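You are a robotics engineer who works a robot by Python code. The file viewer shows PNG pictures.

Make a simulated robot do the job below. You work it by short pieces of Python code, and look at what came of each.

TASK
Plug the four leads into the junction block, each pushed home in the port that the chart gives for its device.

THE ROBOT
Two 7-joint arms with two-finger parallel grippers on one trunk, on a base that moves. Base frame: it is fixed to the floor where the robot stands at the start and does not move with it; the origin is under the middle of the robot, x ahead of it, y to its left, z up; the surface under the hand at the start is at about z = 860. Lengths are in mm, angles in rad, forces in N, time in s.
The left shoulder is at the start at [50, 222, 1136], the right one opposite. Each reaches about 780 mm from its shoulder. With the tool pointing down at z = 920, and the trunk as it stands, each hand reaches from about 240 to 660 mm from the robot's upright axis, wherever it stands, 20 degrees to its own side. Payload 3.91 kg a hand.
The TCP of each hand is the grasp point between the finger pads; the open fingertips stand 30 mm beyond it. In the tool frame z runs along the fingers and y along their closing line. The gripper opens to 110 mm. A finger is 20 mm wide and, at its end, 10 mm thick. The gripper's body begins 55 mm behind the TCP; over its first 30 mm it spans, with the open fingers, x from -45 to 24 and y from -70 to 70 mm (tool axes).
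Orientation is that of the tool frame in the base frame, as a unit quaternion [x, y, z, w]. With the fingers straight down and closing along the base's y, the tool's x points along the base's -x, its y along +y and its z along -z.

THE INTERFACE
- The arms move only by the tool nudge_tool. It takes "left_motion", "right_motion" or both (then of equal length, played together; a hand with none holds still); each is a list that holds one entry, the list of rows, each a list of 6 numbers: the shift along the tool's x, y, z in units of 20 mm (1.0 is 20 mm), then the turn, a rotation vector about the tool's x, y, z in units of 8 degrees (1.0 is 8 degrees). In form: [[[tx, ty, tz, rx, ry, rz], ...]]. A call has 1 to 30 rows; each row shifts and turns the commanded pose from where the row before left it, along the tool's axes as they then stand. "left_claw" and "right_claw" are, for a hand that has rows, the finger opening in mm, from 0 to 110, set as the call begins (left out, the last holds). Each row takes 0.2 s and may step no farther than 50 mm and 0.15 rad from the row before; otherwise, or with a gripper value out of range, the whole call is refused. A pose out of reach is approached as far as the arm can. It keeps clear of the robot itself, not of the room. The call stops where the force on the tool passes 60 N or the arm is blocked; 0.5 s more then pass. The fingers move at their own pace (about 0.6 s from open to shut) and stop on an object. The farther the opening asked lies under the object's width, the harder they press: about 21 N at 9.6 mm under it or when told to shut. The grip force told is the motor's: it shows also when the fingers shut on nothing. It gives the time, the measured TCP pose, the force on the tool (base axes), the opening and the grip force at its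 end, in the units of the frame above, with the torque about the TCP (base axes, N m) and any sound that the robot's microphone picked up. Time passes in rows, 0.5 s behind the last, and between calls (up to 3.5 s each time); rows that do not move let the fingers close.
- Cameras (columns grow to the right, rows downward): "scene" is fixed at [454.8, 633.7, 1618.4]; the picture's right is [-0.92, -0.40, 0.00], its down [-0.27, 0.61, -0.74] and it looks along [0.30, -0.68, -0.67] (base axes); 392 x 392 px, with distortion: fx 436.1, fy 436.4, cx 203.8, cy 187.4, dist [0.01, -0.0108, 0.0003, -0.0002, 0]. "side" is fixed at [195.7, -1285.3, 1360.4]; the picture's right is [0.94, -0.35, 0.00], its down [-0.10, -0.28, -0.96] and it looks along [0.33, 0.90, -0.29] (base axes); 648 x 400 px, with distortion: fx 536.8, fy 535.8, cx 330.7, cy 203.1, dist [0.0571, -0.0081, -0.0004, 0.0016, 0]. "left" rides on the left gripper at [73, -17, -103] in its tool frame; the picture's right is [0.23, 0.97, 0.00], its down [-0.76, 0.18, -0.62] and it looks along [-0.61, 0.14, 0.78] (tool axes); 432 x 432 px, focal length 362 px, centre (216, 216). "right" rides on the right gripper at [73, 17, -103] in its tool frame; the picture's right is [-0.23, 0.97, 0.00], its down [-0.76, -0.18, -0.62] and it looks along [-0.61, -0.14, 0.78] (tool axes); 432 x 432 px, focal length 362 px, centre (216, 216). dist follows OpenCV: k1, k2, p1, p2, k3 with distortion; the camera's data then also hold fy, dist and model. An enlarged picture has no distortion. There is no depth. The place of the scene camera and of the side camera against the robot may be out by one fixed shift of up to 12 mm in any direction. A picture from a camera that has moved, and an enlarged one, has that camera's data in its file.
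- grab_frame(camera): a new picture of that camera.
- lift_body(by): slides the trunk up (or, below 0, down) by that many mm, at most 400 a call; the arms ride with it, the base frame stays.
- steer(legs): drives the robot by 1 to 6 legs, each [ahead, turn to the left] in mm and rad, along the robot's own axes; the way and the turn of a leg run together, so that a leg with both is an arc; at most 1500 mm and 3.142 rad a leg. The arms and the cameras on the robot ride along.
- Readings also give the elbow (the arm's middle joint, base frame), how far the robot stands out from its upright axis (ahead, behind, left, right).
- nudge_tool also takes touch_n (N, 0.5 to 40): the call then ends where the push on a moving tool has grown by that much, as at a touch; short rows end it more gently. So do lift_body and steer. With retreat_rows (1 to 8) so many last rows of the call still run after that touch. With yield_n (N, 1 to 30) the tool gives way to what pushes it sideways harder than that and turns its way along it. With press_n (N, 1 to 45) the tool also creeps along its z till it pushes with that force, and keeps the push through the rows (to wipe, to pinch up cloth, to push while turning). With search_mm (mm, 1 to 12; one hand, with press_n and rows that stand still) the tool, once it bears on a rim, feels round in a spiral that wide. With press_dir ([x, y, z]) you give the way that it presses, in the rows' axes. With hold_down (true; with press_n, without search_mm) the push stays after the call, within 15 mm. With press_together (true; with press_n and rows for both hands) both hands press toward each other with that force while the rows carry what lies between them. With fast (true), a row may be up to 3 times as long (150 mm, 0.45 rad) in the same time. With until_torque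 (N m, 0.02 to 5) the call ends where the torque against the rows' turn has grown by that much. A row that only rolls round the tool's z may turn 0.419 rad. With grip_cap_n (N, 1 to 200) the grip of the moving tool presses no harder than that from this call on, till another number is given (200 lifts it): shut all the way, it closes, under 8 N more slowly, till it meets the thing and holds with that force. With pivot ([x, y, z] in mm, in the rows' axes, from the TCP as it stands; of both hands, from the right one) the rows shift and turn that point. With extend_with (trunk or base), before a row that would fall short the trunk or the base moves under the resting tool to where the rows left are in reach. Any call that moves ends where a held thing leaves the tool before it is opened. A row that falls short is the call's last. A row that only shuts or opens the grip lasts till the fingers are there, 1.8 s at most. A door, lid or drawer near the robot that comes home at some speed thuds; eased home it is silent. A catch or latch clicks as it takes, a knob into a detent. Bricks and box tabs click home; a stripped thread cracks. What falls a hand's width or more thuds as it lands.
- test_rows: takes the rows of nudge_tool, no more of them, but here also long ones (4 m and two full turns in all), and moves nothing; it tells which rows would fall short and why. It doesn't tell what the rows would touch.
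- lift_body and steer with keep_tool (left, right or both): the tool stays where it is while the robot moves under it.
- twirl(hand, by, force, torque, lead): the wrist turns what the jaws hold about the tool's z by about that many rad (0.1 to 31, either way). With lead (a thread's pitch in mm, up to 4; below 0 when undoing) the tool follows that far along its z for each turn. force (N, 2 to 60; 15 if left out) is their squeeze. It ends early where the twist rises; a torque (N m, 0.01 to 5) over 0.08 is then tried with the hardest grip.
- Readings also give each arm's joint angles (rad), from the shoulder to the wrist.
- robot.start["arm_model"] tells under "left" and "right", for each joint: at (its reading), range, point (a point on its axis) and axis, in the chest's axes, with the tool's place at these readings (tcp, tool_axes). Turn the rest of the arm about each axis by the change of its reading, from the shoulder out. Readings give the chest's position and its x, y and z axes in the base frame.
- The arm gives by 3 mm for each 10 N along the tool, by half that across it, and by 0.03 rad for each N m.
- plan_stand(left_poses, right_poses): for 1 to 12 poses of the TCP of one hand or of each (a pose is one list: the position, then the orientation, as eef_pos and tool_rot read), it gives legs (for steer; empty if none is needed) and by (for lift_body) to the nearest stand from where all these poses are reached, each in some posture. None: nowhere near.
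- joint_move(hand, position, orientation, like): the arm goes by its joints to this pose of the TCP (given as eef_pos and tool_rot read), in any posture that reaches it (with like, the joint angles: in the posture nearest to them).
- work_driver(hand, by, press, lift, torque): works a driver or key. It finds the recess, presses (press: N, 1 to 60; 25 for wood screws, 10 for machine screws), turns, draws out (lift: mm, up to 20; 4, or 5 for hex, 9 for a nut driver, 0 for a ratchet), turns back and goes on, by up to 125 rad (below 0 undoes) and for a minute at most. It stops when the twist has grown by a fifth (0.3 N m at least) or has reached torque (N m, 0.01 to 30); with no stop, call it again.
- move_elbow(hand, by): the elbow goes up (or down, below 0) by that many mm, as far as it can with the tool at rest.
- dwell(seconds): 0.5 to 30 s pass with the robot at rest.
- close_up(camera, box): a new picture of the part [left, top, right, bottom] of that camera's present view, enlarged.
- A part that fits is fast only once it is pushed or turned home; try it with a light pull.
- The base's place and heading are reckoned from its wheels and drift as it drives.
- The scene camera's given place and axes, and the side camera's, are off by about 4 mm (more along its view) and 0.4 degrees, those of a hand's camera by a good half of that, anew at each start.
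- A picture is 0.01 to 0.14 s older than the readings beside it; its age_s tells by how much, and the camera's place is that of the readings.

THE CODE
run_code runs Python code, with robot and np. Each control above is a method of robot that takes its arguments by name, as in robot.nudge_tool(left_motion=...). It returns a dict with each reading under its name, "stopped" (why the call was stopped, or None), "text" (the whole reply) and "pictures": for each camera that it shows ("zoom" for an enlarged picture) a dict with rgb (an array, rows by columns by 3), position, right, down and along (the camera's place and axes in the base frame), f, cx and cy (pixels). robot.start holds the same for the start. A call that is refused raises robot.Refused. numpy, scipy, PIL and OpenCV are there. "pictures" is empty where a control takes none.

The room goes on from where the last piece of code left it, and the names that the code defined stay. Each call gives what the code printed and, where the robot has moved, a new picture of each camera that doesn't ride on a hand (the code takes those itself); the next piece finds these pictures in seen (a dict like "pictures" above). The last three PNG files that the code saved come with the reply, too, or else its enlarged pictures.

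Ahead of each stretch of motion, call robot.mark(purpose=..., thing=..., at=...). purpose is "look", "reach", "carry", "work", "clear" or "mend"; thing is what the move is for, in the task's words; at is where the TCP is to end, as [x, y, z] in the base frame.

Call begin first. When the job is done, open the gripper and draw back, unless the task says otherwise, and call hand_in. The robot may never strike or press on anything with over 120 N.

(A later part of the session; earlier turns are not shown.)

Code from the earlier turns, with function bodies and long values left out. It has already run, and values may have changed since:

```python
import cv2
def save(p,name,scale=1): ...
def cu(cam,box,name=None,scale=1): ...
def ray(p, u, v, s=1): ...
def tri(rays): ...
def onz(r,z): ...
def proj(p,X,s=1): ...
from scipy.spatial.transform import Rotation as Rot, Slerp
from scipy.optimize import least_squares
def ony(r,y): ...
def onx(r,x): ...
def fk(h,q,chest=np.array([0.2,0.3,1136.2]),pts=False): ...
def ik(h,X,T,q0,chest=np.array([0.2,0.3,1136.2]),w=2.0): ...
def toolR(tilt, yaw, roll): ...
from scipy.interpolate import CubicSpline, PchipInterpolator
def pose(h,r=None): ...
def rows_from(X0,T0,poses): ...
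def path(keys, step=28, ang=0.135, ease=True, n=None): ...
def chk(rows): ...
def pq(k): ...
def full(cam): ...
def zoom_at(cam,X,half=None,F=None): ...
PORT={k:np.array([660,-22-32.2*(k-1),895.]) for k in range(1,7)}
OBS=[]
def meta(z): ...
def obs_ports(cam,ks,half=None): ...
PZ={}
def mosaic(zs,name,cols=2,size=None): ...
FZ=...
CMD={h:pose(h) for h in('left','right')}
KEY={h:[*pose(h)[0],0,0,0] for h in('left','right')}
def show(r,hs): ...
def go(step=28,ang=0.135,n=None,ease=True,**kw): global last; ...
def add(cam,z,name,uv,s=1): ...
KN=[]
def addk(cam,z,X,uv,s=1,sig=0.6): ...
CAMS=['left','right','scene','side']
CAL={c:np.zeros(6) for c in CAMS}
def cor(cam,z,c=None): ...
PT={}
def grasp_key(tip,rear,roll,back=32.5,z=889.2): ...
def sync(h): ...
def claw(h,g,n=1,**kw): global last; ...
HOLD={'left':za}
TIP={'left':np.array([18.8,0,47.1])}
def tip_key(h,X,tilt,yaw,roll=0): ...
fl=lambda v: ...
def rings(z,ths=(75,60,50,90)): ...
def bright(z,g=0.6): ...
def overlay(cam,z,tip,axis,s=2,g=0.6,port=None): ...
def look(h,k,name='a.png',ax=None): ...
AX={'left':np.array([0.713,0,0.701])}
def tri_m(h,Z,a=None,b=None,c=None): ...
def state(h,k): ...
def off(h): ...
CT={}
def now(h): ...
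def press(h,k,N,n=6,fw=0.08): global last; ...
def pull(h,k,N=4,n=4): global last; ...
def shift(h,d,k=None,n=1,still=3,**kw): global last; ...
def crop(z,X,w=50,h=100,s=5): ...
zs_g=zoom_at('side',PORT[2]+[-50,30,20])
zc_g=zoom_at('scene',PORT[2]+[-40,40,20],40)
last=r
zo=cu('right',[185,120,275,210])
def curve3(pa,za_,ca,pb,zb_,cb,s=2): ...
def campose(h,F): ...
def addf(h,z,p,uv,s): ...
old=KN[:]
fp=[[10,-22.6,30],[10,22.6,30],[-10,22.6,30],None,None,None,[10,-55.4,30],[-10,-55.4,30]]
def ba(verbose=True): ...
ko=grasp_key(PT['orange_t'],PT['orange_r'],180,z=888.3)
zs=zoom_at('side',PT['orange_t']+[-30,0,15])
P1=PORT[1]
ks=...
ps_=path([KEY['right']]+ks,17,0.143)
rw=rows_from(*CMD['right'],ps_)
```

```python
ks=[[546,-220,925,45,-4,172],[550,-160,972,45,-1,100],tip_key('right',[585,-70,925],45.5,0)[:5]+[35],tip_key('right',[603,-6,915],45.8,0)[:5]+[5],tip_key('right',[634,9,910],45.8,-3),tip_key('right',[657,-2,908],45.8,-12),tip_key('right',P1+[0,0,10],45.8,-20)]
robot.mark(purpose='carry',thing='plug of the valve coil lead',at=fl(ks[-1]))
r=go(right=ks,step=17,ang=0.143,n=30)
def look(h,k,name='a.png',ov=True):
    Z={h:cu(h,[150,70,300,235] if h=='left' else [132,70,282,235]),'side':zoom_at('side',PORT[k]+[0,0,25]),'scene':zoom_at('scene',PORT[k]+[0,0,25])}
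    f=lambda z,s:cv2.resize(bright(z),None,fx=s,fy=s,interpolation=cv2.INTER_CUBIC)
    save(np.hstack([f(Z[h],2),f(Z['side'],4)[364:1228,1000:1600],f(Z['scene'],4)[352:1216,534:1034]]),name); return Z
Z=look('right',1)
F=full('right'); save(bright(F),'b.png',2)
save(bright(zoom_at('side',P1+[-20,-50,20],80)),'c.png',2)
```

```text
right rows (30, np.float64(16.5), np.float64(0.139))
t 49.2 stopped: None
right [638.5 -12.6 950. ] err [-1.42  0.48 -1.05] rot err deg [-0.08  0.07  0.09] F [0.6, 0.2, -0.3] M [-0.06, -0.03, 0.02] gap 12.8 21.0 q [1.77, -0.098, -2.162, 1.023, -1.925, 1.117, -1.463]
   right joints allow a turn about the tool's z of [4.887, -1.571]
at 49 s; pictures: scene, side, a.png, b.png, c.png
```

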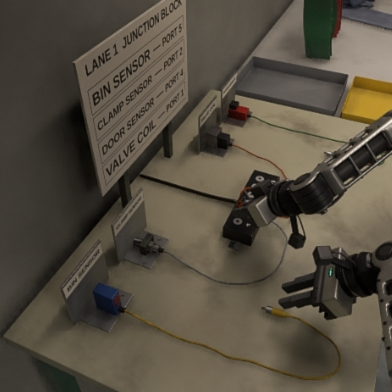

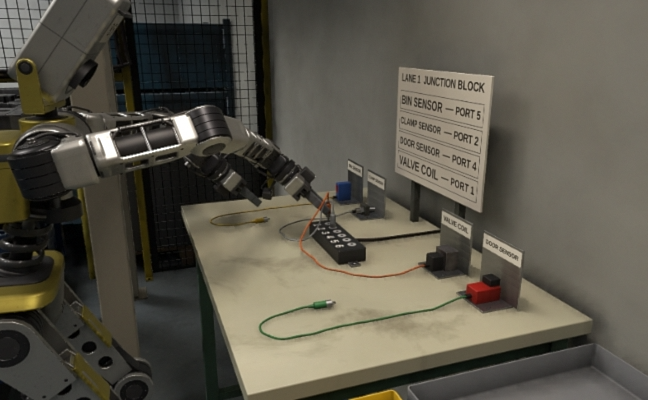

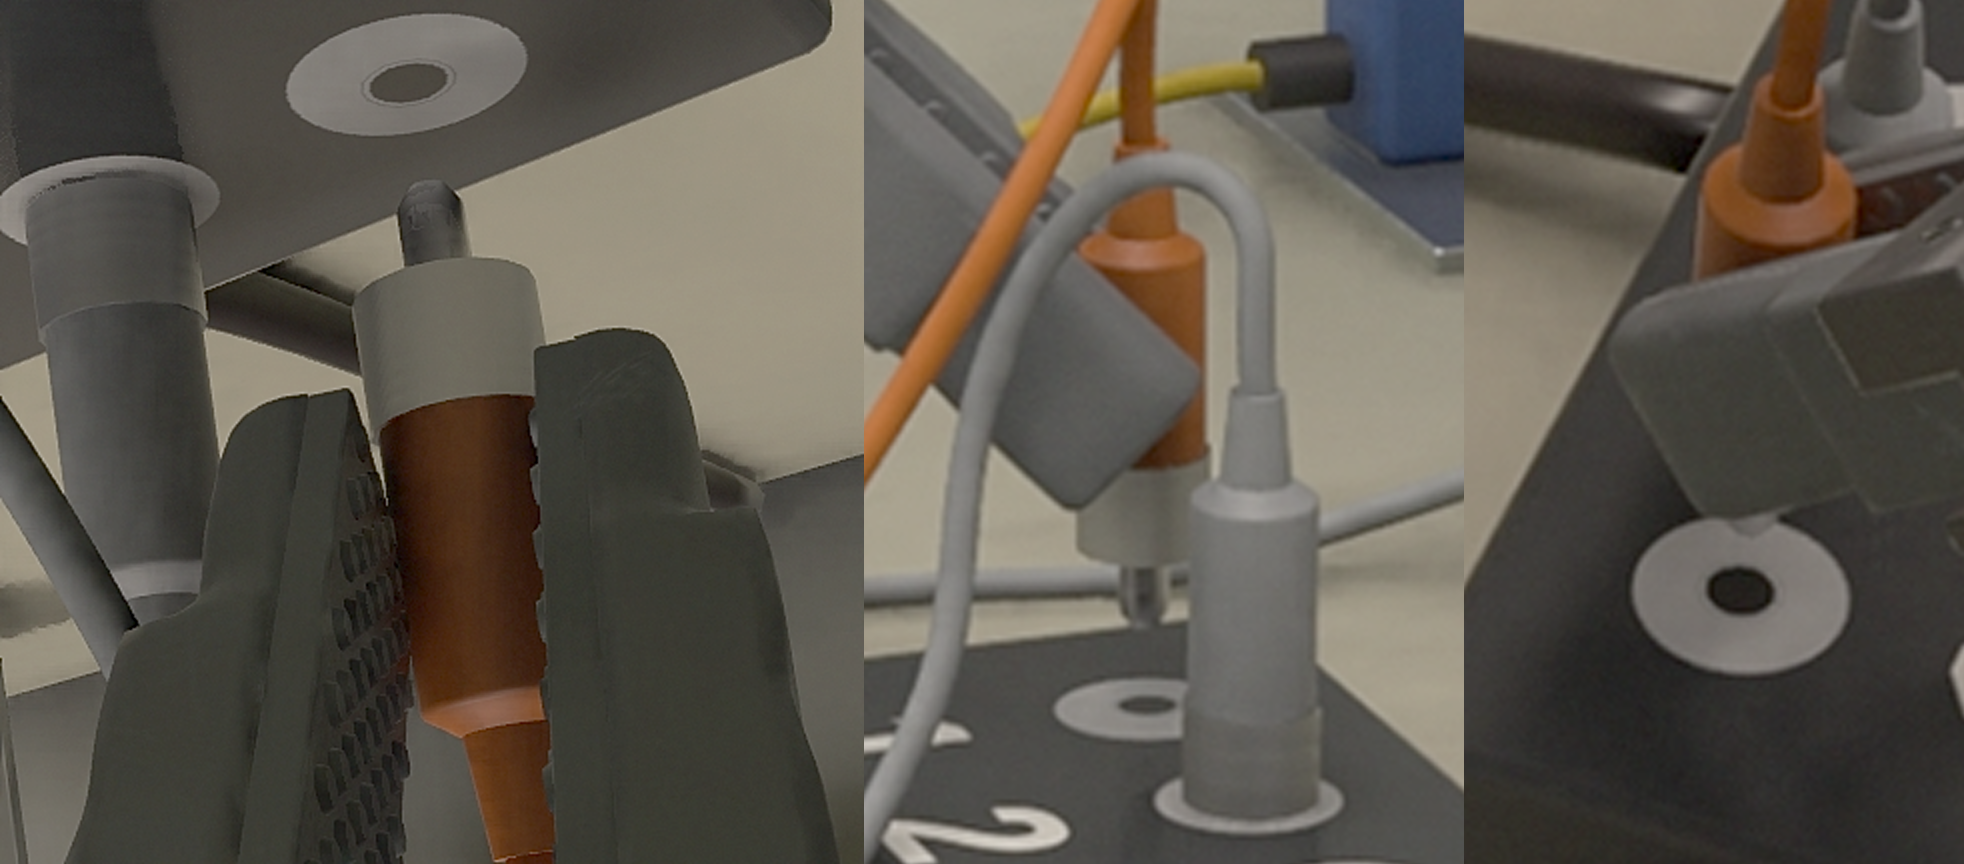

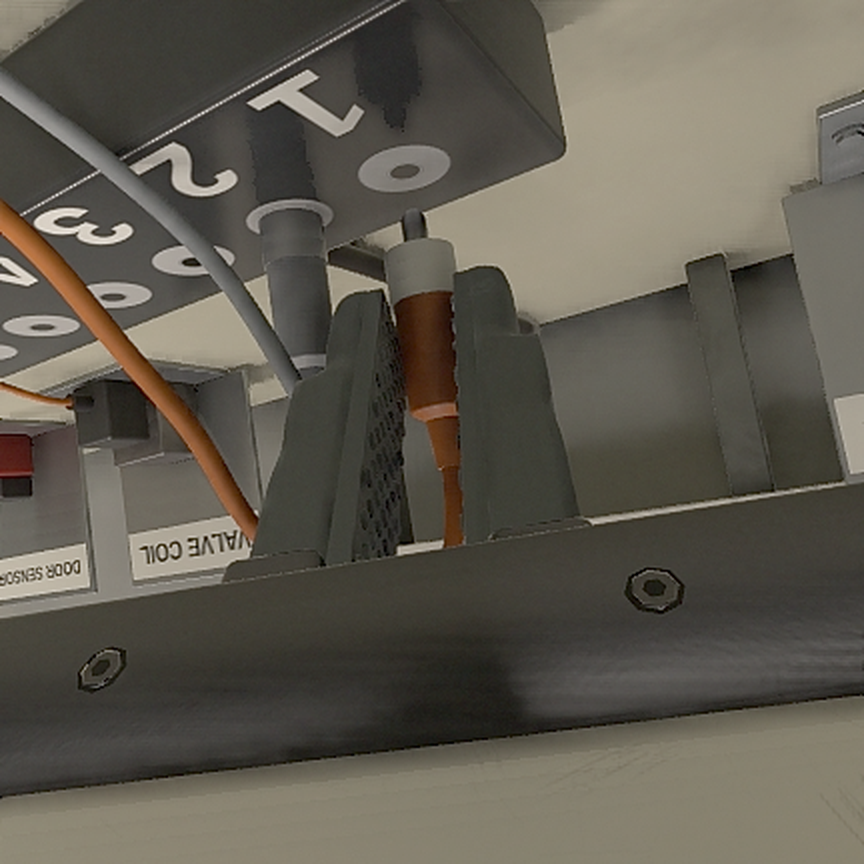

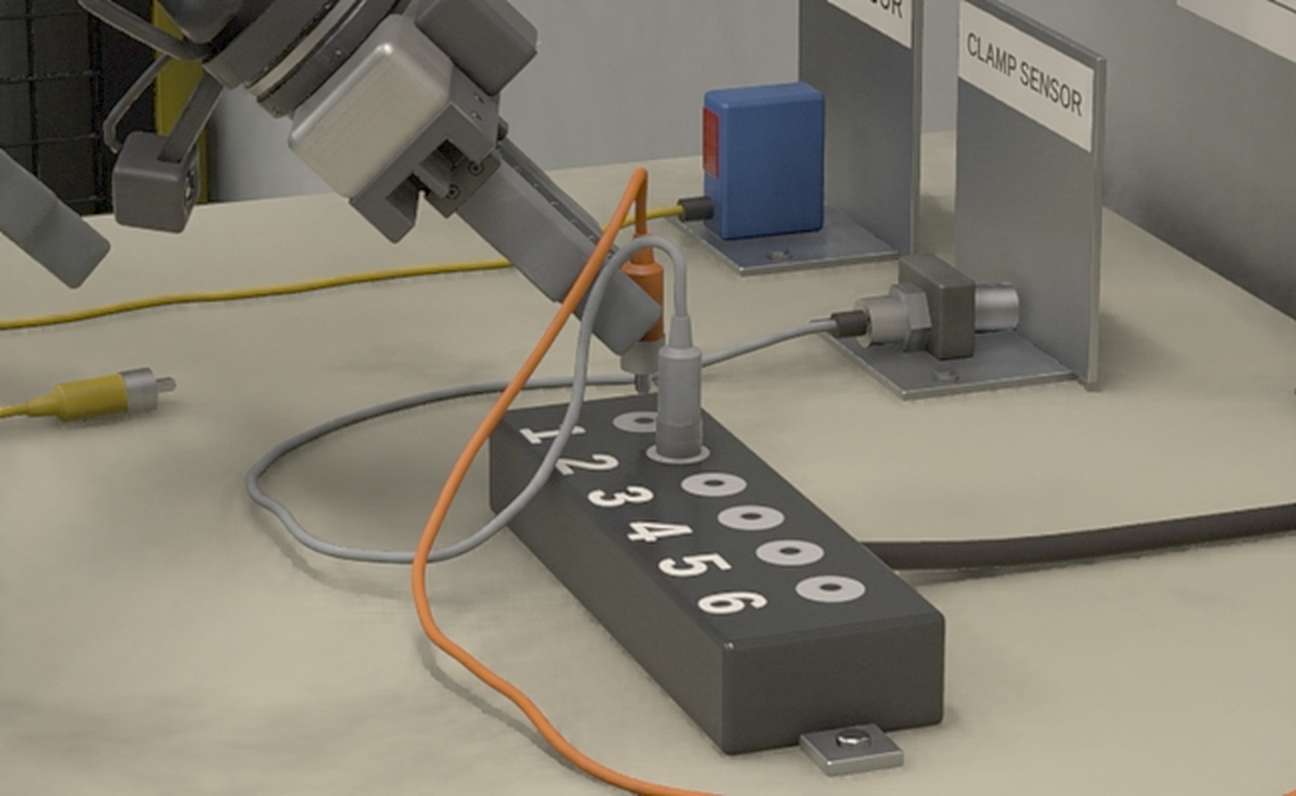

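```python
def anchor(h,Z,k,uv):
    # shift the hand picture's pose so that the port's ring centre falls on uv
    z=Z[h]; zz=cor(h,z)
    C=np.array([proj(zz,PORT[k]+10.25*np.array([np.cos(t),np.sin(t),0]),2) for t in np.linspace(0,2*np.pi,72)])
    ec=(C.max(0)+C.min(0))/2; uv=np.array(uv)+proj(zz,PORT[k],2)-ec
    o,d=ray(zz,*uv,2); v=PORT[k]-o; sh=v-d*(v@d); print('anchor shift',sh)
    z['position']=z['position']+sh
def meas(h,Z,k,tips,rears):
    t,e1=tri_m(h,Z,*tips); rr,e2=tri_m(h,Z,*rears); a=(t-rr)/np.linalg.norm(t-rr)
    print('tip-port',t-PORT[k],e1,'rear',rr-PORT[k],e2,'axis deg',np.degrees(a[:2]),np.linalg.norm(t-rr)); return t,a
anchor('right',Z,1,(406,74))
t,a=meas('right',Z,1,[(429,185),(1143,625),(1752,530)],[(525,860),(1140,148),(1788,95)])
print(CMD['right'][1].T@(t-CMD['right'][0]))
print('grey rear',tri_m('right',Z,None,(1259,390),(1889,10))[0]-PORT[2])
```

```text
anchor shift [ 0.06 -0.75  0.78]
tip-port [-0.41  0.49  9.49] [0.2, 0.3, 0.4] rear [-0.6  -0.51 64.69] [0.4, 0.2, 0.3] axis deg [0.19 1.04] 55.205185197473256
[17.95  0.32 47.16]
grey rear [ 0.59 -1.1  46.46]
at 49 s; pictures: none, as the robot has not moved
```

```python
def feed(h,k,t,tilt,yaw,roll=0,depth=3.5):
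    TIP[h]=CMD[h][1].T@(t-CMD[h][0])
    k1=tip_key(h,PORT[k]+[0,0,3],tilt,yaw,roll); k2=tip_key(h,PORT[k]+[0,0,-depth],tilt,yaw,roll)
    r=go(**{h:[k1,k2]},step=2.5,touch_n=6); state(h,k); return r
robot.mark(purpose='work',thing='push the valve coil plug into port 1',at=fl(CMD['right'][0]-[0,0,18.5]))
r=feed('right',1,t,45.8,-20)
X,T=pose('right')
if (X+T@TIP['right']-PORT[1])[2]<-1.8:
    r=press('right',1,18,n=7,fw=0.0)
Z=look('right',1)
```

```text
right rows (7, np.float64(2.2), np.float64(0.0))
t 50.9 stopped: None
right [640.8 -13.  939.1] err [0.47 0.56 1.04] rot err deg [ 0.13 -0.07  0.44] F [-1.1, 1.4, 3.8] M [0.01, 0.01, -0.02] gap 12.9 21.2 q [1.745, -0.101, -2.175, 1.011, -1.944, 1.1, -1.447]
   right joints allow a turn about the tool's z of [4.887, -1.571]
tip-port [ 0.58  0.82 -2.45] axis [-0.  0. -1.]
t 52.5 stopped: None
right [639.9 -13.5 931.6] err [-0.43  0.06 -6.46] rot err deg [-0.25 -0.93  0.08] F [-4.4, 0.8, 16.6] M [-0.16, -0.23, 0.0] gap 12.8 21.5 q [1.726, -0.112, -2.19, 1.004, -1.97, 1.091, -1.421]
   left_mean force [-0.13, 0.07, 0.1]
   right_mean force [-2.83, 1.0, 10.19]
   right joints allow a turn about the tool's z of [4.712, -1.571]
   heard snap
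tip-port [ 0.32 -0.11 -9.6 ] axis [ 0.01 -0.   -1.  ]
['heard: snap']
tip-port [  0.64   0.93 -10.12] axis [ 0.02 -0.   -1.  ]
at 53 s; pictures: scene, side, a.png
```

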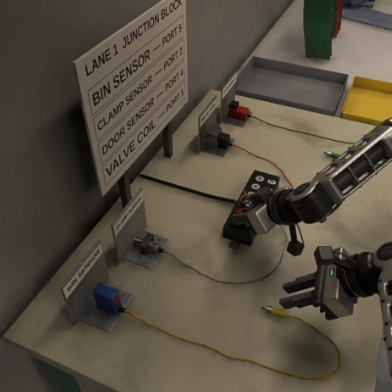

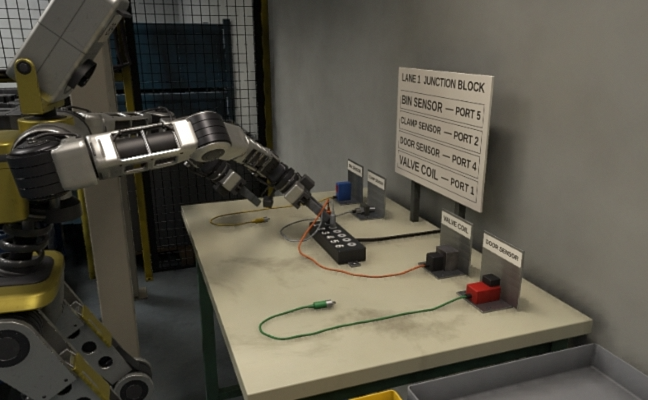

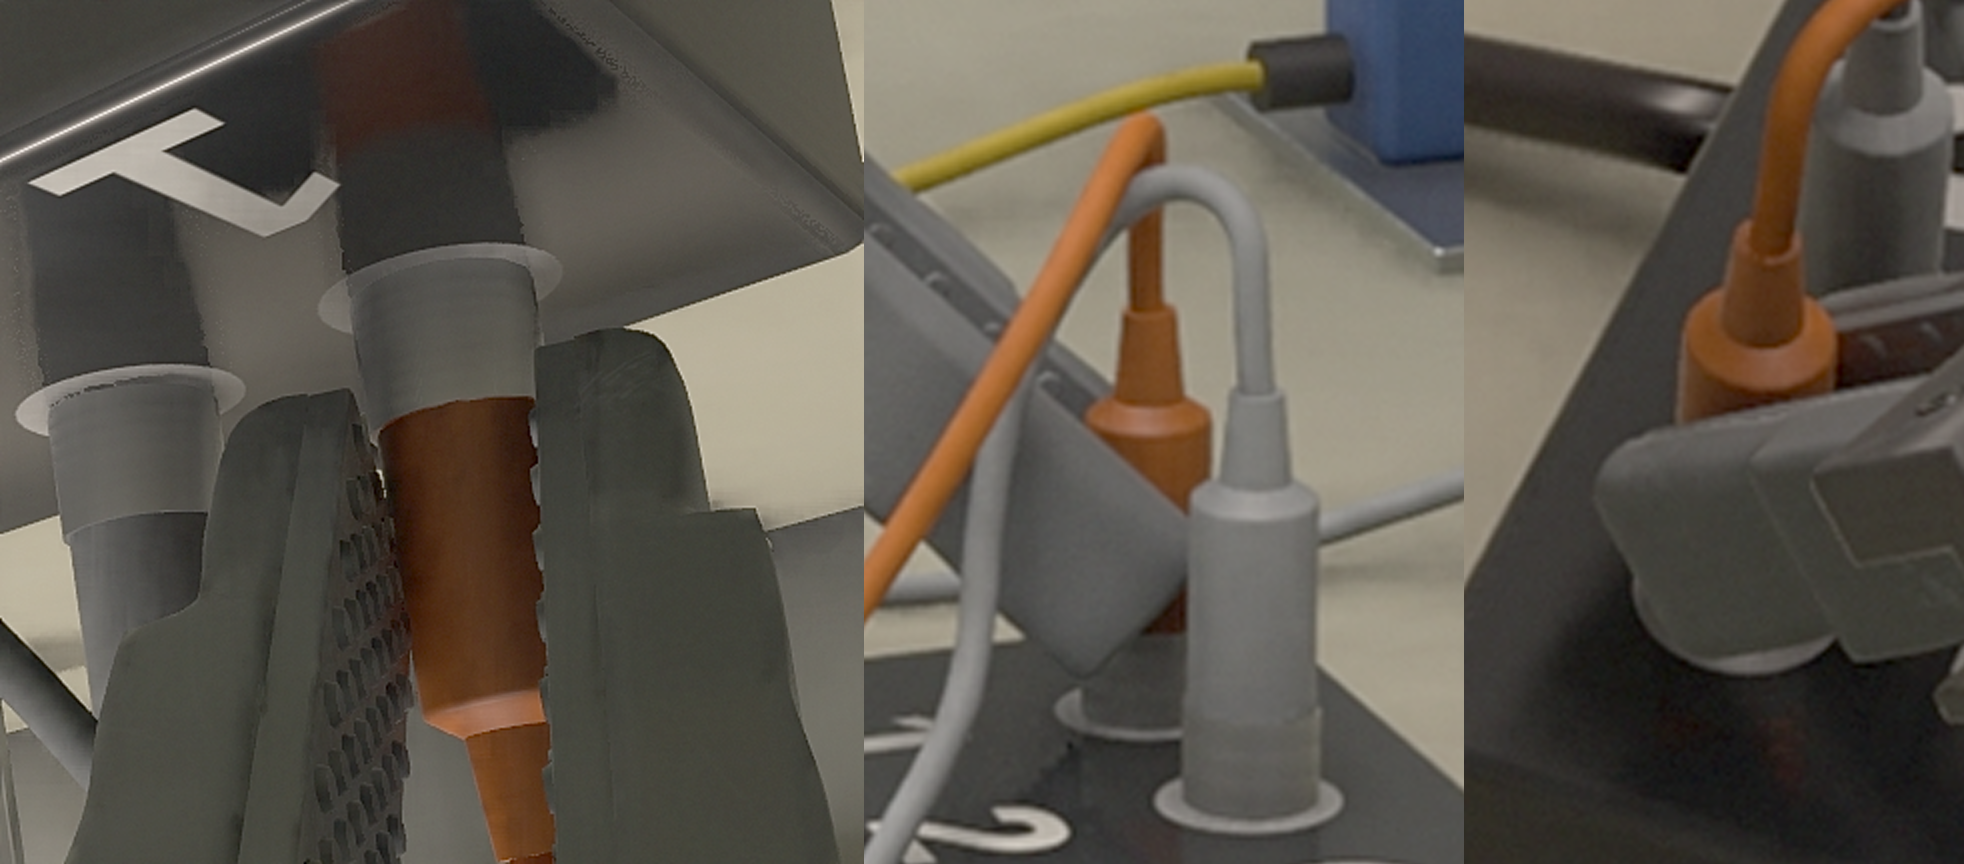

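```python
def lightpull(h,k,extra=2.5):
    global last
    Fz=last[h+'_contact_force'][2]; X,T=pose(h); up=T.T@np.array([0,0,1.])/20
    d=0.45*Fz
    rows=[[float(x) for x in up*d/3]+[0,0,0]]*3+[[float(x) for x in up*0.6]+[0,0,0]]*15
    r=robot.nudge_tool(**{h+'_motion':[rows]},touch_n=float(Fz+extra)); last=r; show(r,[h]); state(h,k); return r
Z0=Z
robot.mark(purpose='work',thing='light pull on the valve coil plug',at=fl(pose('right')[0]))
r=lightpull('right',1)
Z=look('right',1)
```

```text
t 56.4 stopped: None
right [640.4 -13.7 932.4] err [ 0.07 -0.14 -5.66] rot err deg [0.21 0.39 0.43] F [-0.3, 2.4, -8.2] M [0.16, 0.16, 0.1] gap 12.8 21.3 q [1.735, -0.101, -2.176, 1.007, -1.946, 1.093, -1.447]
   right joints allow a turn about the tool's z of [4.887, -1.571]
tip-port [-0.19  0.18 -9.32] axis [-0.01  0.   -1.  ]
at 56 s; pictures: scene, side, a.png
```

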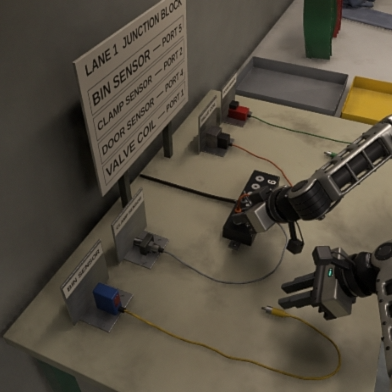

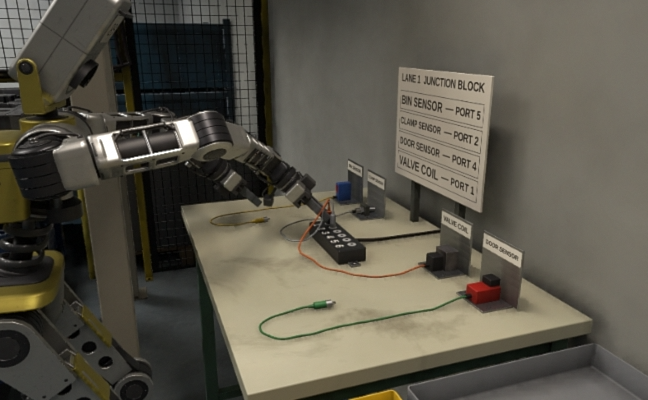

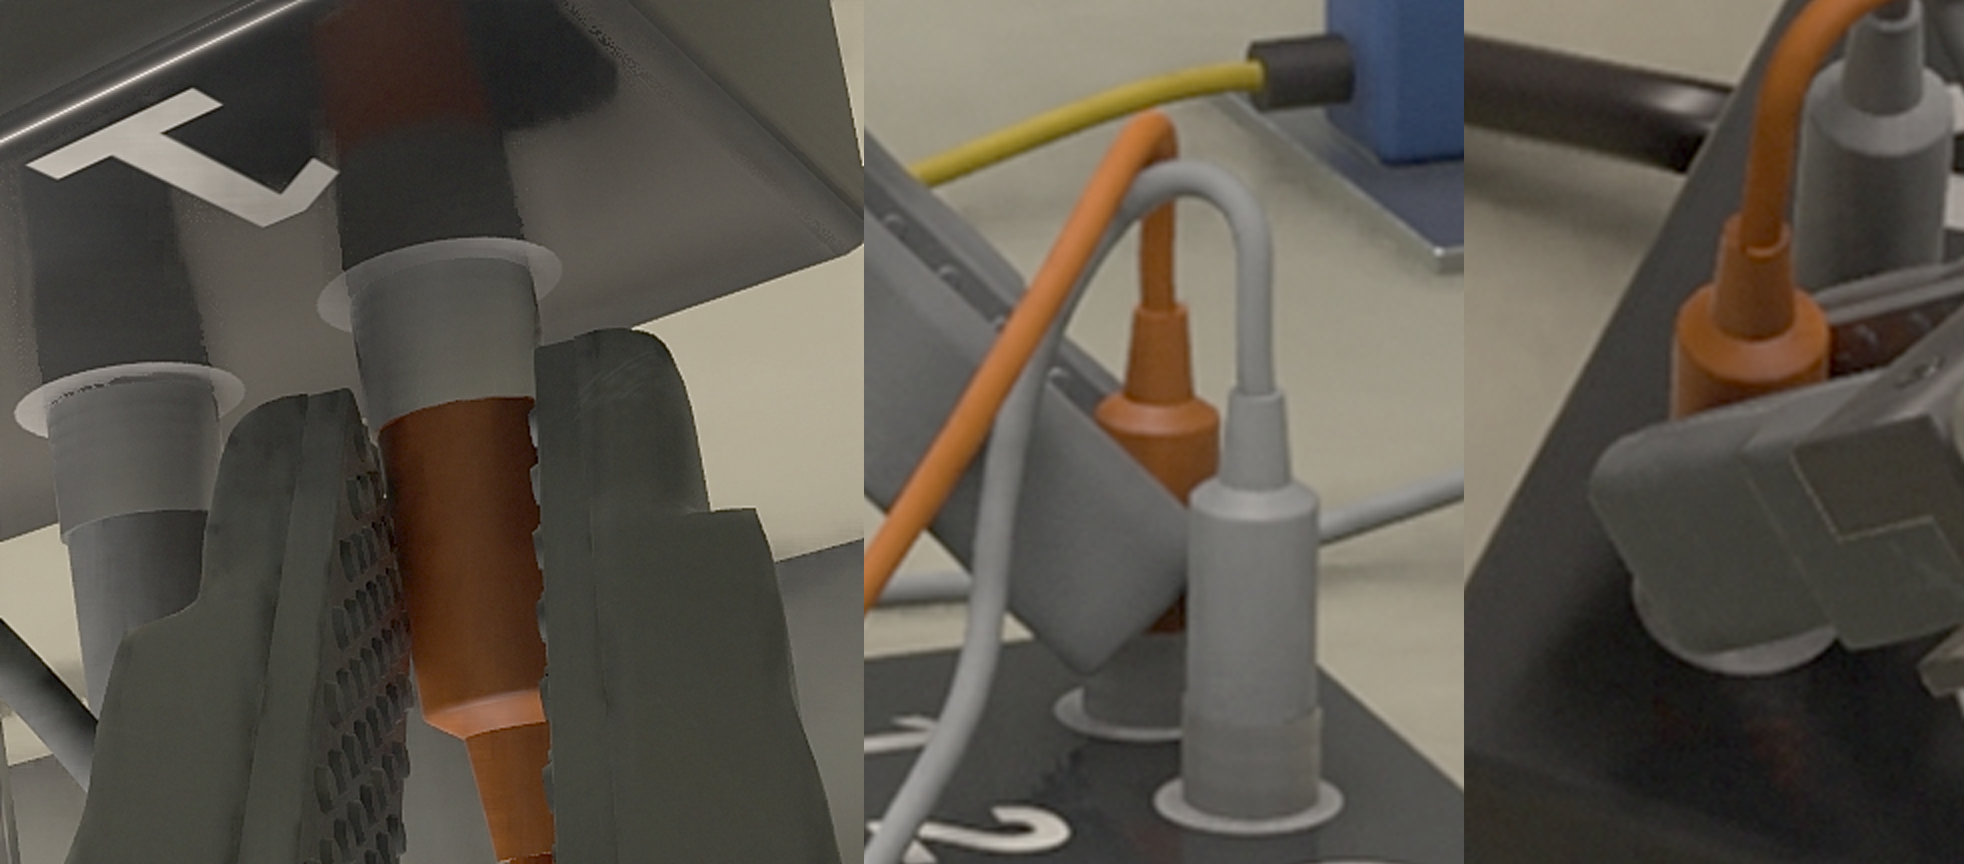

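```python
robot.mark(purpose='clear',thing='plug of the valve coil lead',at=[580,8,995])
r=shift('right',[0,0,-4],1,still=0)
r=claw('right',21)
Z=look('right',1)
zs_g=zoom_at('side',PORT[3]+[-30,0,20],70); save(bright(zs_g),'b.png',2)
zc_g=zoom_at('scene',PORT[3]+[-30,0,20],55); save(bright(zc_g),'c.png',2)
```

```text
t 56.9 stopped: None
right [640.2 -13.7 932.3] err [-0.13 -0.14 -5.76] rot err deg [0.15 0.14 0.17] F [-0.4, 2.1, -2.9] M [0.1, 0.11, 0.03] gap 12.8 20.8 q [1.731, -0.103, -2.178, 1.005, -1.951, 1.091, -1.442]
   right joints allow a turn about the tool's z of [4.712, -1.571]
tip-port [-0.22  0.04 -9.33] axis [-0.  0. -1.]
tip-port [ -0.9    1.48 -10.51] axis [-0.01  0.   -1.  ]
t 57.6 stopped: None
right [641.3 -13.9 933.7] err [ 0.97 -0.34 -4.36] rot err deg [ 0.11  0.1  -0.35] F [-1.1, -0.9, -0.5] M [0.02, -0.03, 0.0] gap 21.0 0.1 q [1.731, -0.106, -2.176, 0.998, -1.948, 1.098, -1.442]
   left_mean force [-0.35, -0.09, -0.08]
   right_mean force [-0.64, 0.65, -1.12]
   right joints allow a turn about the tool's z of [4.712, -1.571]
at 58 s; pictures: scene, side, a.png, b.png, c.png
```

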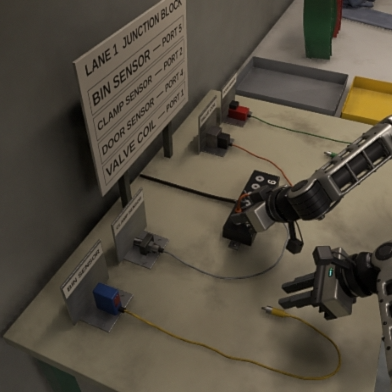

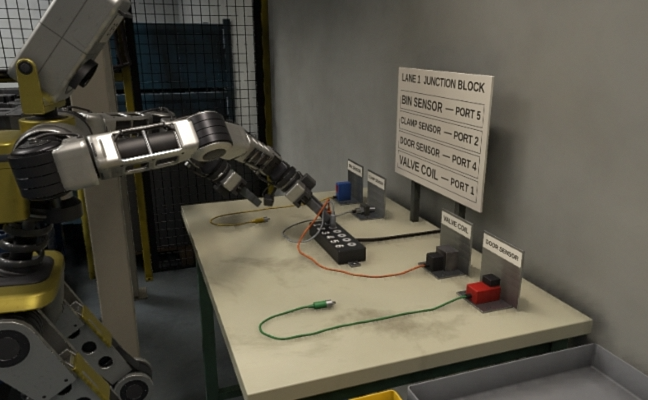

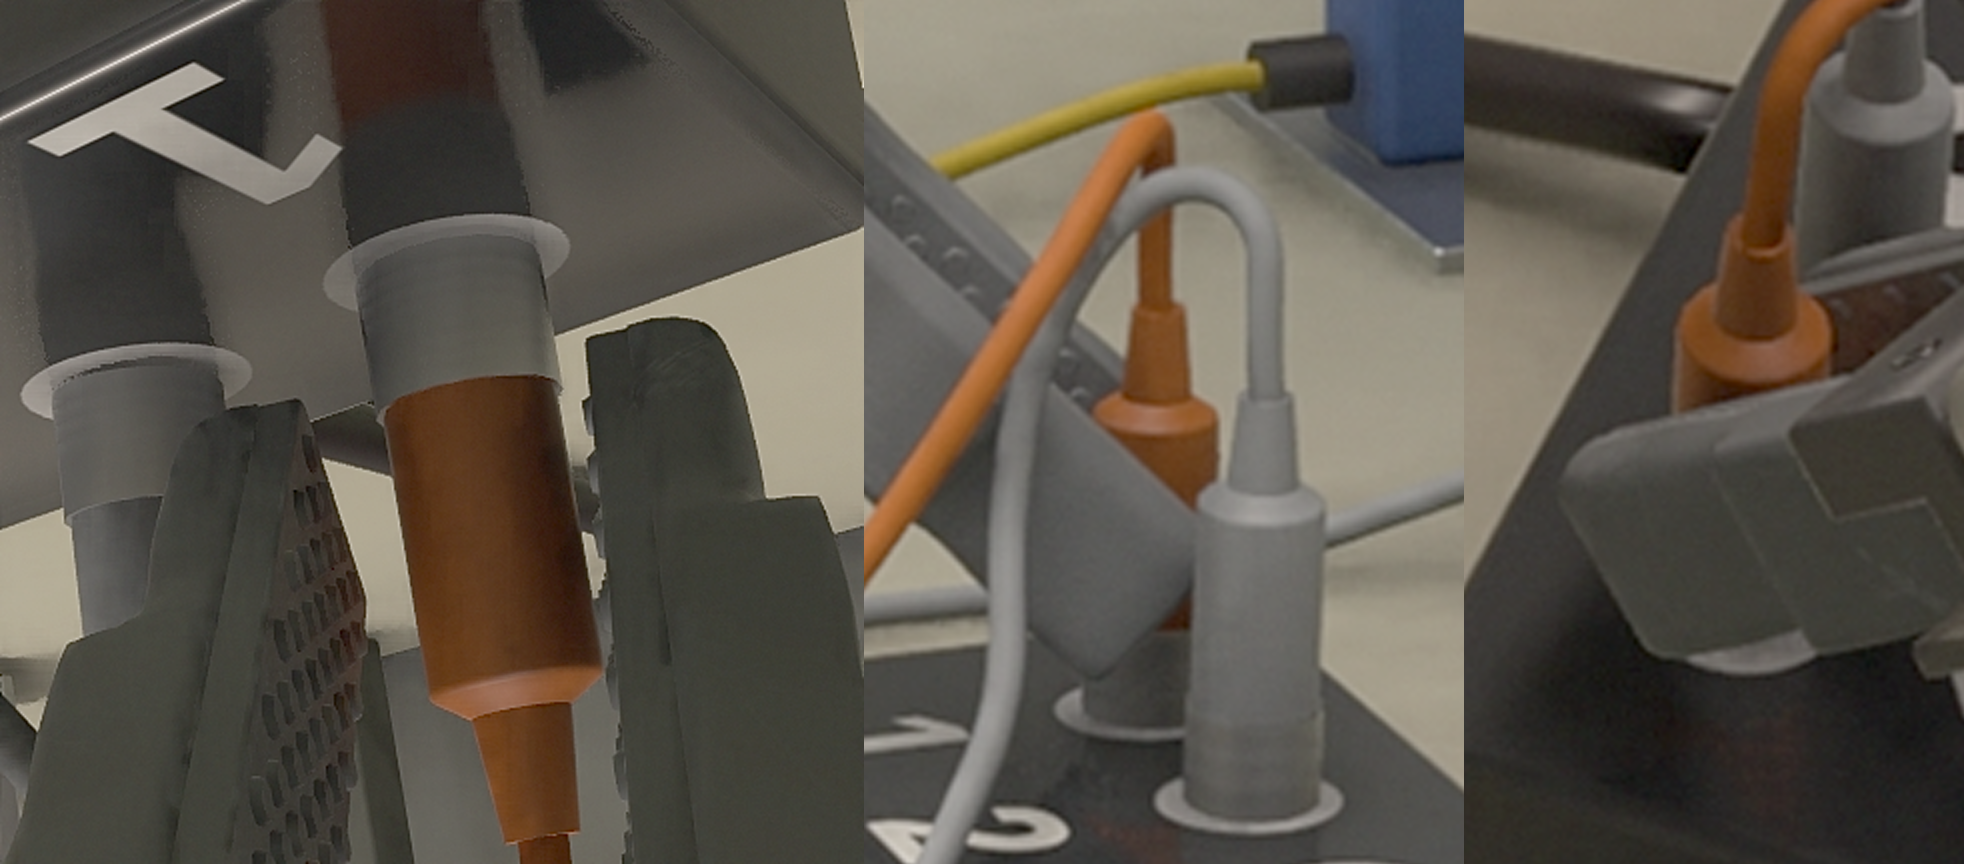

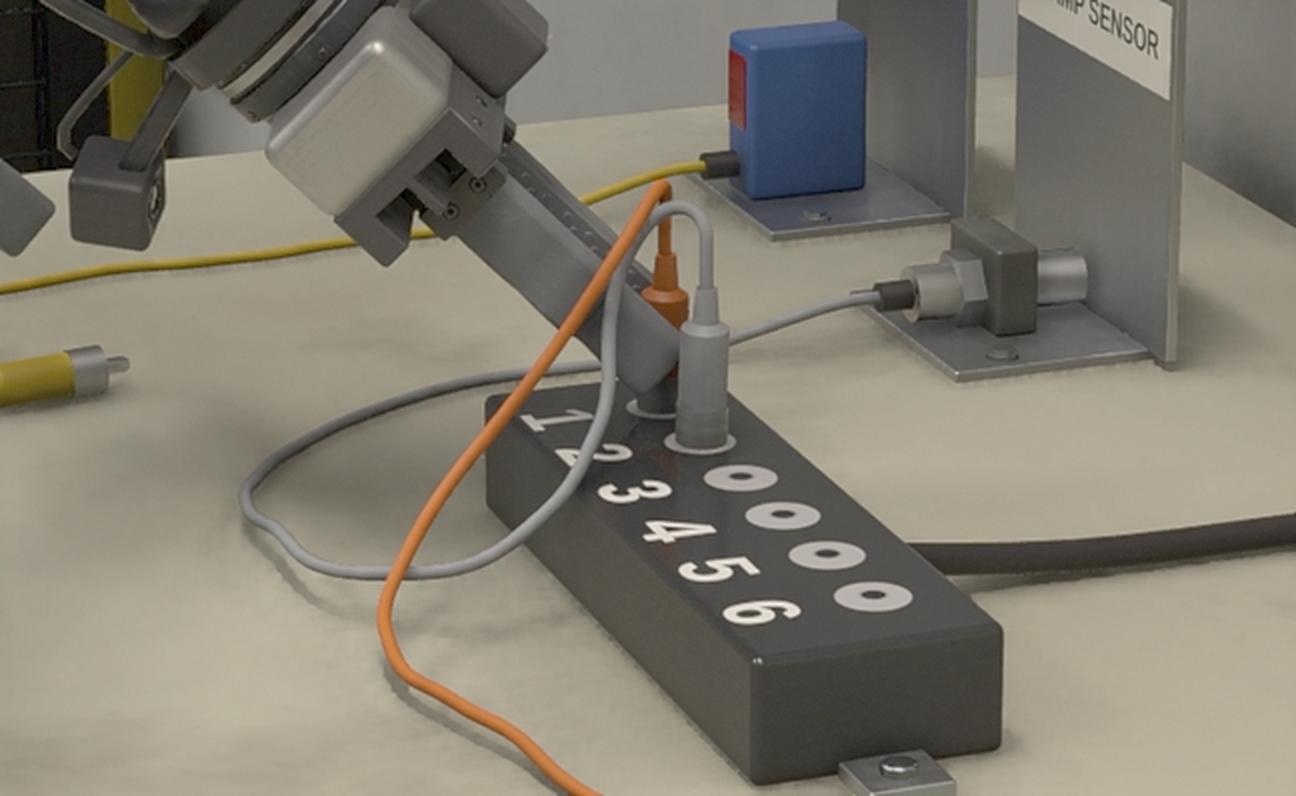

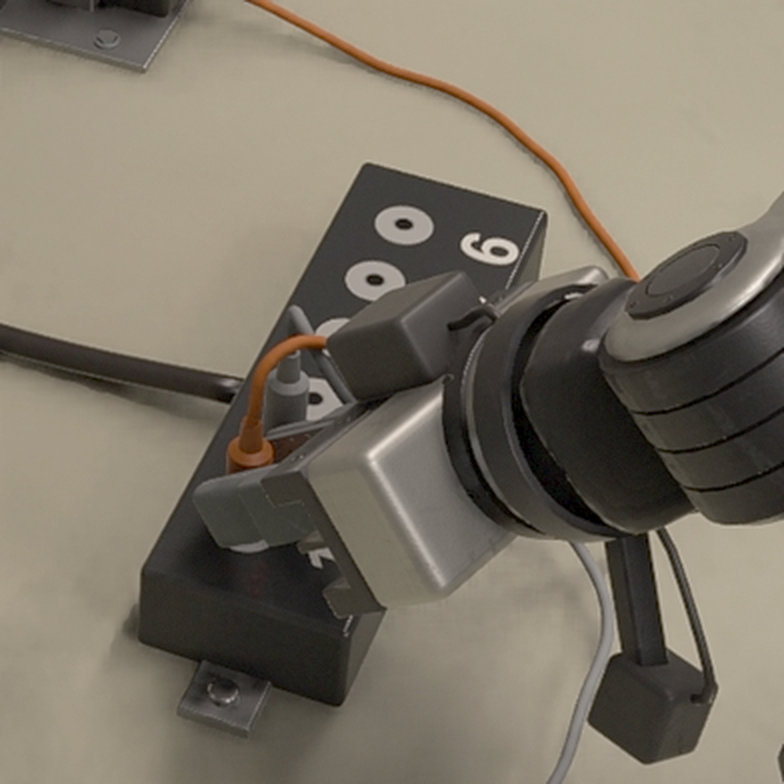

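```python
X,T=pose('right'); CMD['right']=(X,toolR(45.8,-20,0)); KEY['right']=[*X,45.8,-20,0]
kg=grasp_key(PT['green_t'],PT['green_r'],180,z=888.5); print(kg)
p1=X-T[:,2]*26
ks=[[*p1,45.8,-19,0],[594,-12,988,45,-6,4],[540,-150,1020,45,-5,75],[kg[0]-8,kg[1]+2,945,45,kg[4],180]]
ps_=path([KEY['right']]+ks,24,0.14); rw=rows_from(*CMD['right'],ps_); print(chk(rw))
tx=robot.test_rows(right_motion=[rw[:30]])['text']; print(tx)
if tx.startswith('every') and len(rw)<=30:
    robot.mark(purpose='reach',thing='plug of the door sensor lead',at=fl(kg))
    r=go(right=ks,step=24,ang=0.14)
    zg=cu('right',[150,100,300,250],'a.png',2)
    zs_g=zoom_at('side',PORT[3]+[-30,0,20],70); save(bright(zs_g),'b.png',2)
    zc_g=zoom_at('scene',PORT[3]+[-30,0,20],55); save(bright(zc_g),'c.png',2)
```

```text
[np.float64(493.1819100289677), np.float64(-387.21508596333086), 888.5, 45, np.float64(-4.613899462833604), 180]
(27, np.float64(23.2), np.float64(0.135))
every row is in reach
right rows (27, np.float64(23.2), np.float64(0.135))
t 63.6 stopped: None
right [ 484.4 -386.3  944.5] err [-0.78 -1.08 -0.5 ] rot err deg [-0.06  0.19 -0.  ] F [-0.4, 0.1, 0.3] M [-0.02, -0.01, 0.03] gap 21.0 0.0 q [1.658, 1.452, -1.859, 2.035, -2.286, 0.833, 0.97]
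   right joints allow a turn about the tool's z of [1.92, -4.014]
at 64 s; pictures: scene, side, a.png, b.png, c.png
```

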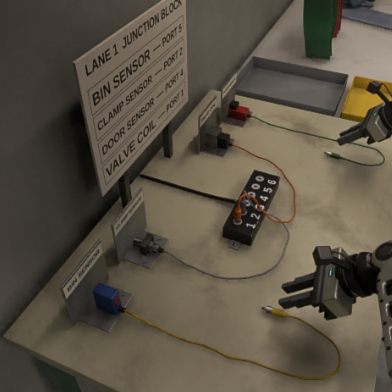

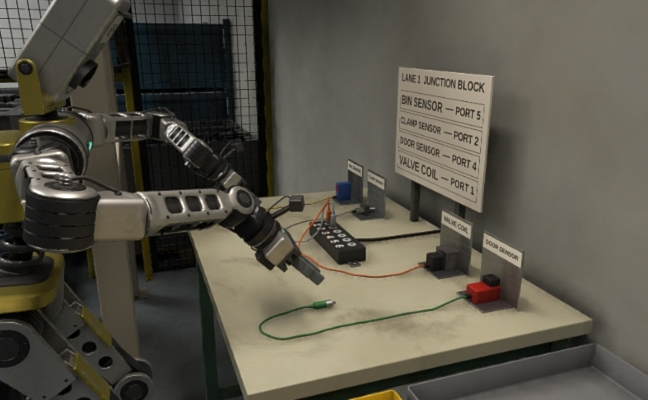

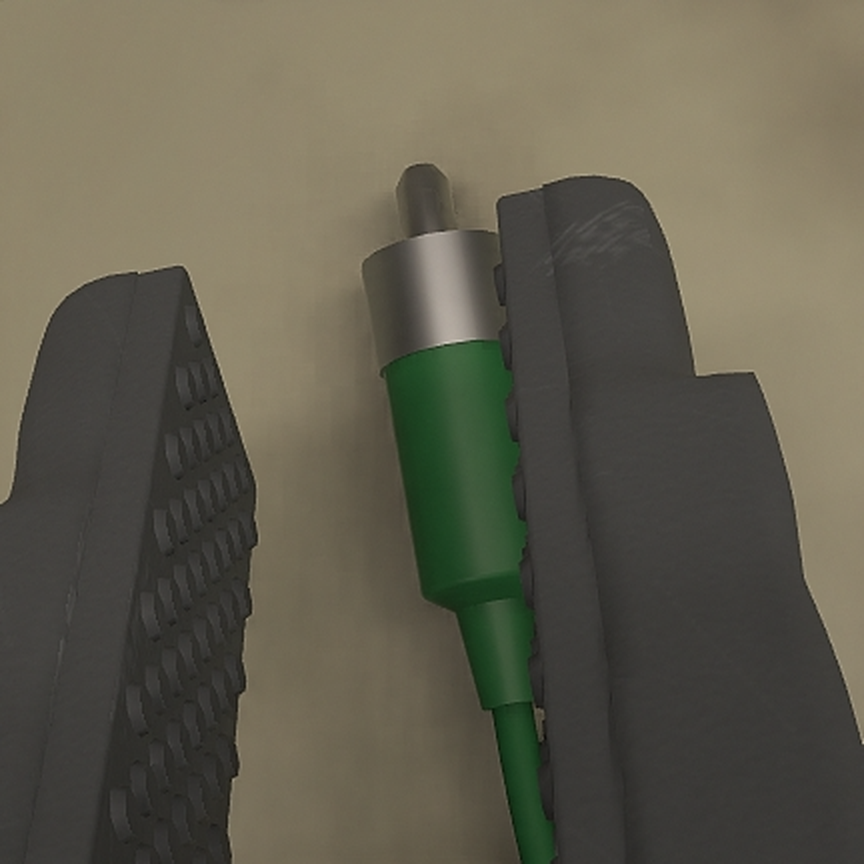

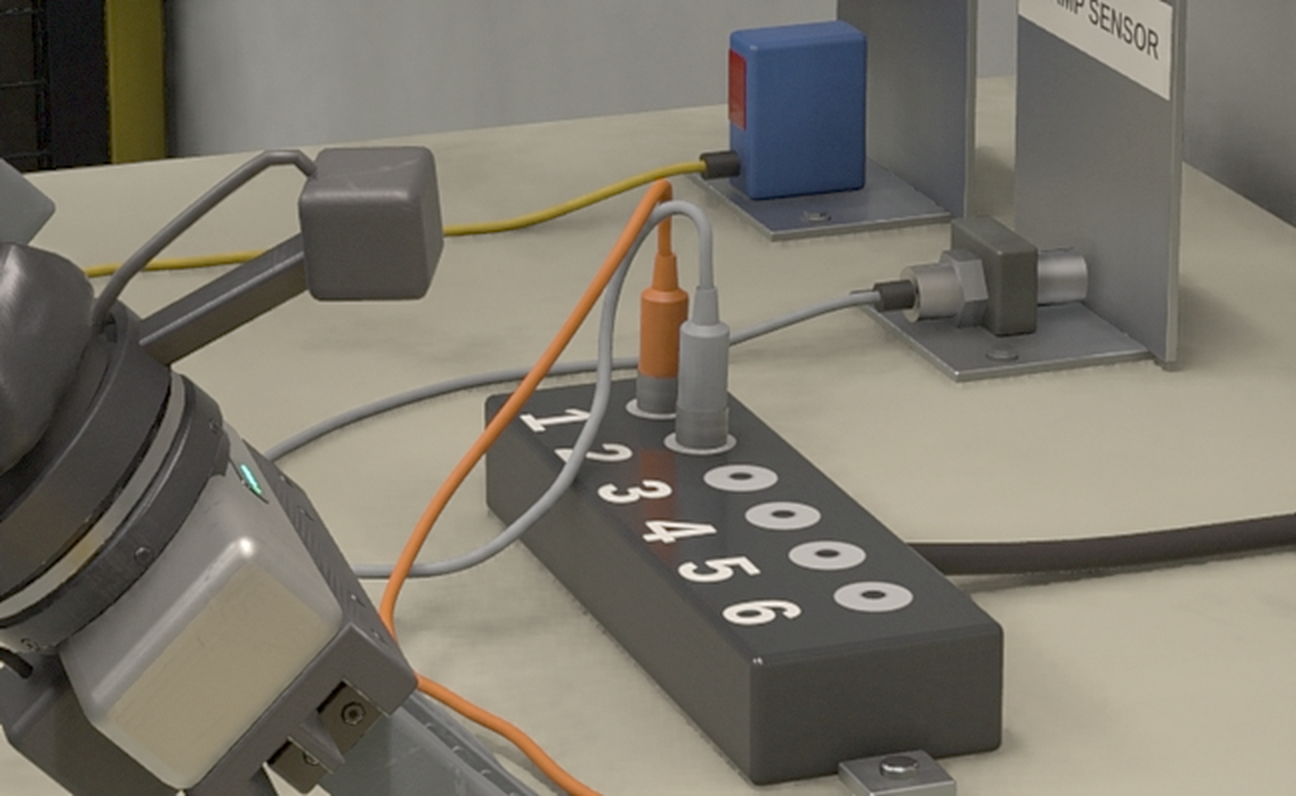

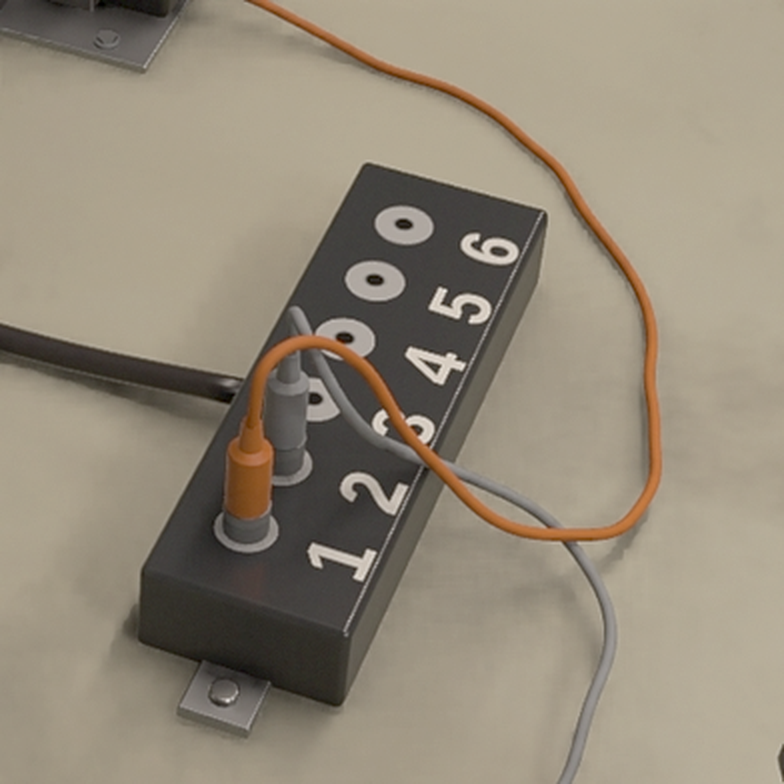

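```python
add('right',zg,'green_t',(421,167),2);add('right',zg,'green_r',(511,707),2)
ba(False); print(PT['green_t'],PT['green_r'],PORT[4],PORT[5])
kg=grasp_key(PT['green_t'],PT['green_r'],180,z=888.6); print(kg)
r=go(right=[kg],step=14,right_claw=36)
za=cu('right',[110,90,320,260],'a.png',2)
if np.linalg.norm(pose('right')[0]-kg[:3])<2.5 and abs(last['right_contact_force'][2])<5:
    r=claw('right',0)
    zh=cu('right',[142,80,282,220]); mosaic([bright(HOLD['right']),bright(zh)],'b.png',size=1.5)
P4=PORT[4]
ks=[[kg[0]+4,kg[1]+1,925,45,-4,174],[610,-325,972,45,-2,115],[678,-225,975,45.4,2,55],tip_key('right',[695,-135,918],45.8,5)[:5]+[10],tip_key('right',P4+[0,0,10],45.8,5)]
ps_=path([KEY['right']]+ks,20,0.14); rw=rows_from(*CMD['right'],ps_); print(chk(rw))
for X,T in ps_: print(X+T@TIP['right'],X+T@[105,17,-95],X+T@[24,62,-55])
print(robot.test_rows(right_motion=[rw[:30]])['text'])
```

```text
left [ 2.4  -1.25 -2.08 -0.09 -0.11  0.07] +- [0.42 0.44 0.55 0.13 0.12 0.1 ]
right [ 0.8  -1.67  0.37  0.08  0.03 -0.01] +- [0.45 0.45 0.54 0.12 0.11 0.1 ]
scene [-7.36  1.4   8.83 -0.15  0.23 -0.26] +- [2.3  2.27 1.78 0.13 0.12 0.12]
side [ 0.74 -6.19  7.1  -0.    0.08  0.12] +- [2.22 1.94 2.64 0.08 0.09 0.13]
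rms 0.44238399618180785 max 1.5286663668571152 21 8
[ 539.61 -391.05  867.84] [ 484.46 -386.48  867.29] [ 660.48 -116.35  895.81] [ 660.5  -148.27  895.81]
[np.float64(493.12684463968225), np.float64(-387.1994458701208), 888.6, 45, np.float64(-4.7362613433870795), 180]
right rows (6, np.float64(11.9), np.float64(0.0))
t 65.2 stopped: None
right [ 492.4 -387.7  888. ] err [-0.73 -0.5  -0.6 ] rot err deg [-0.11  0.19  0.22] F [-0.1, 0.8, 0.2] M [0.02, 0.01, 0.01] gap 35.6 0.0 q [1.585, 1.375, -1.981, 1.944, -2.484, 0.696, 1.15]
   right joints allow a turn about the tool's z of [1.92, -4.363]
t 65.7 stopped: None
right [ 492.4 -387.6  888. ] err [-0.73 -0.4  -0.6 ] rot err deg [-0.11  0.19  0.22] F [-0.1, 0.5, -0.5] M [0.05, -0.01, 0.02] gap 12.6 21.0 q [1.585, 1.375, -1.979, 1.944, -2.484, 0.696, 1.15]
   left_mean force [0.05, 0.06, -0.05]
   right_mean force [-0.06, 0.12, 0.47]
   right joints allow a turn about the tool's z of [1.92, -4.363]
(27, np.float64(19.5), np.float64(0.137))
[ 539.45 -390.63  879.67] [ 499.69 -402.23 1042.  ] [ 467.84 -446.7   957.18]
[ 541.85 -388.77  899.04] [ 503.   -395.89 1061.84] [ 473.02 -444.98  978.91]
[ 550.21 -383.24  914.77] [ 512.5  -379.93 1077.96] [ 487.12 -438.57  999.84]
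[ 564.23 -374.48  924.5 ] [ 526.56 -359.58 1087.05] [ 507.04 -427.52 1015.02]
[ 579.77 -364.55  931.48] [ 540.93 -338.11 1092.28] [ 528.16 -414.15 1027.16]
[ 595.59 -354.04  936.67] [ 554.4  -316.41 1094.63] [ 549.15 -399.16 1037.09]
[ 611.06 -343.2   940.44] [ 566.37 -294.98 1094.53] [ 569.29 -382.93 1045.11]
[ 625.64 -332.2   942.96] [ 576.38 -274.22 1092.22] [ 587.96 -365.75 1051.28]
[ 638.77 -321.14  944.26] [ 583.92 -254.46 1087.82] [ 604.51 -347.85 1055.57]
[ 649.57 -310.08  944.21] [ 588.21 -235.97 1081.35] [ 618.01 -329.48 1057.81]
[ 659.17 -298.62  943.34] [ 590.45 -218.53 1073.45] [ 629.47 -310.39 1058.48]
[ 669.04 -286.48  942.34] [ 592.25 -201.96 1064.92] [ 640.34 -290.44 1058.27]
[ 678.63 -273.84  941.23] [ 593.25 -186.53 1055.91] [ 650.02 -269.97 1057.18]
[ 687.43 -260.9   940.04] [ 593.12 -172.46 1046.56] [ 657.99 -249.28 1055.26]
[ 694.89 -247.82  938.77] [ 591.52 -159.93 1037.03] [ 663.75 -228.7  1052.53]
[ 700.51 -234.76  937.45] [ 588.14 -149.1  1027.46] [ 666.82 -208.51 1049.05]
[ 703.73 -221.87  936.11] [ 582.64 -140.04 1018.  ] [ 666.71 -188.99 1044.86]
[ 704.   -209.29  934.75] [ 574.64 -132.84 1008.81] [ 662.96 -170.41 1040.02]
[ 702.58 -196.69  933.09] [ 565.52 -127.16  999.74] [ 656.86 -152.62 1034.31]
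[ 701.18 -183.82  930.96] [ 557.12 -122.67  990.75] [ 650.19 -135.51 1027.62]
[ 699.79 -170.82  928.46] [ 549.65 -119.32  982.03] [ 643.1  -119.27 1020.14]
[ 698.39 -157.8   925.61] [ 543.2  -116.96  973.71] [ 635.7  -104.01 1011.95]
[ 696.89 -144.85  922.34] [ 537.81 -115.4   965.8 ] [ 628.06  -89.8  1003.03]
[ 695.01 -132.15  918.34] [ 533.25 -114.39  958.13] [620.09 -76.69 993.1 ]
[ 681.49 -122.86  912.54] [ 518.52 -113.94  950.3 ] [602.11 -67.6  982.71]
[ 667.52 -118.38  908.09] [ 504.19 -113.88  945.09] [585.97 -63.47 976.01]
[ 660.48 -116.35  905.81] [ 497.04 -113.9   942.51] [577.94 -61.65 972.69]
every row is in reach
at 66 s; pictures: scene, side, a.png, b.png
```

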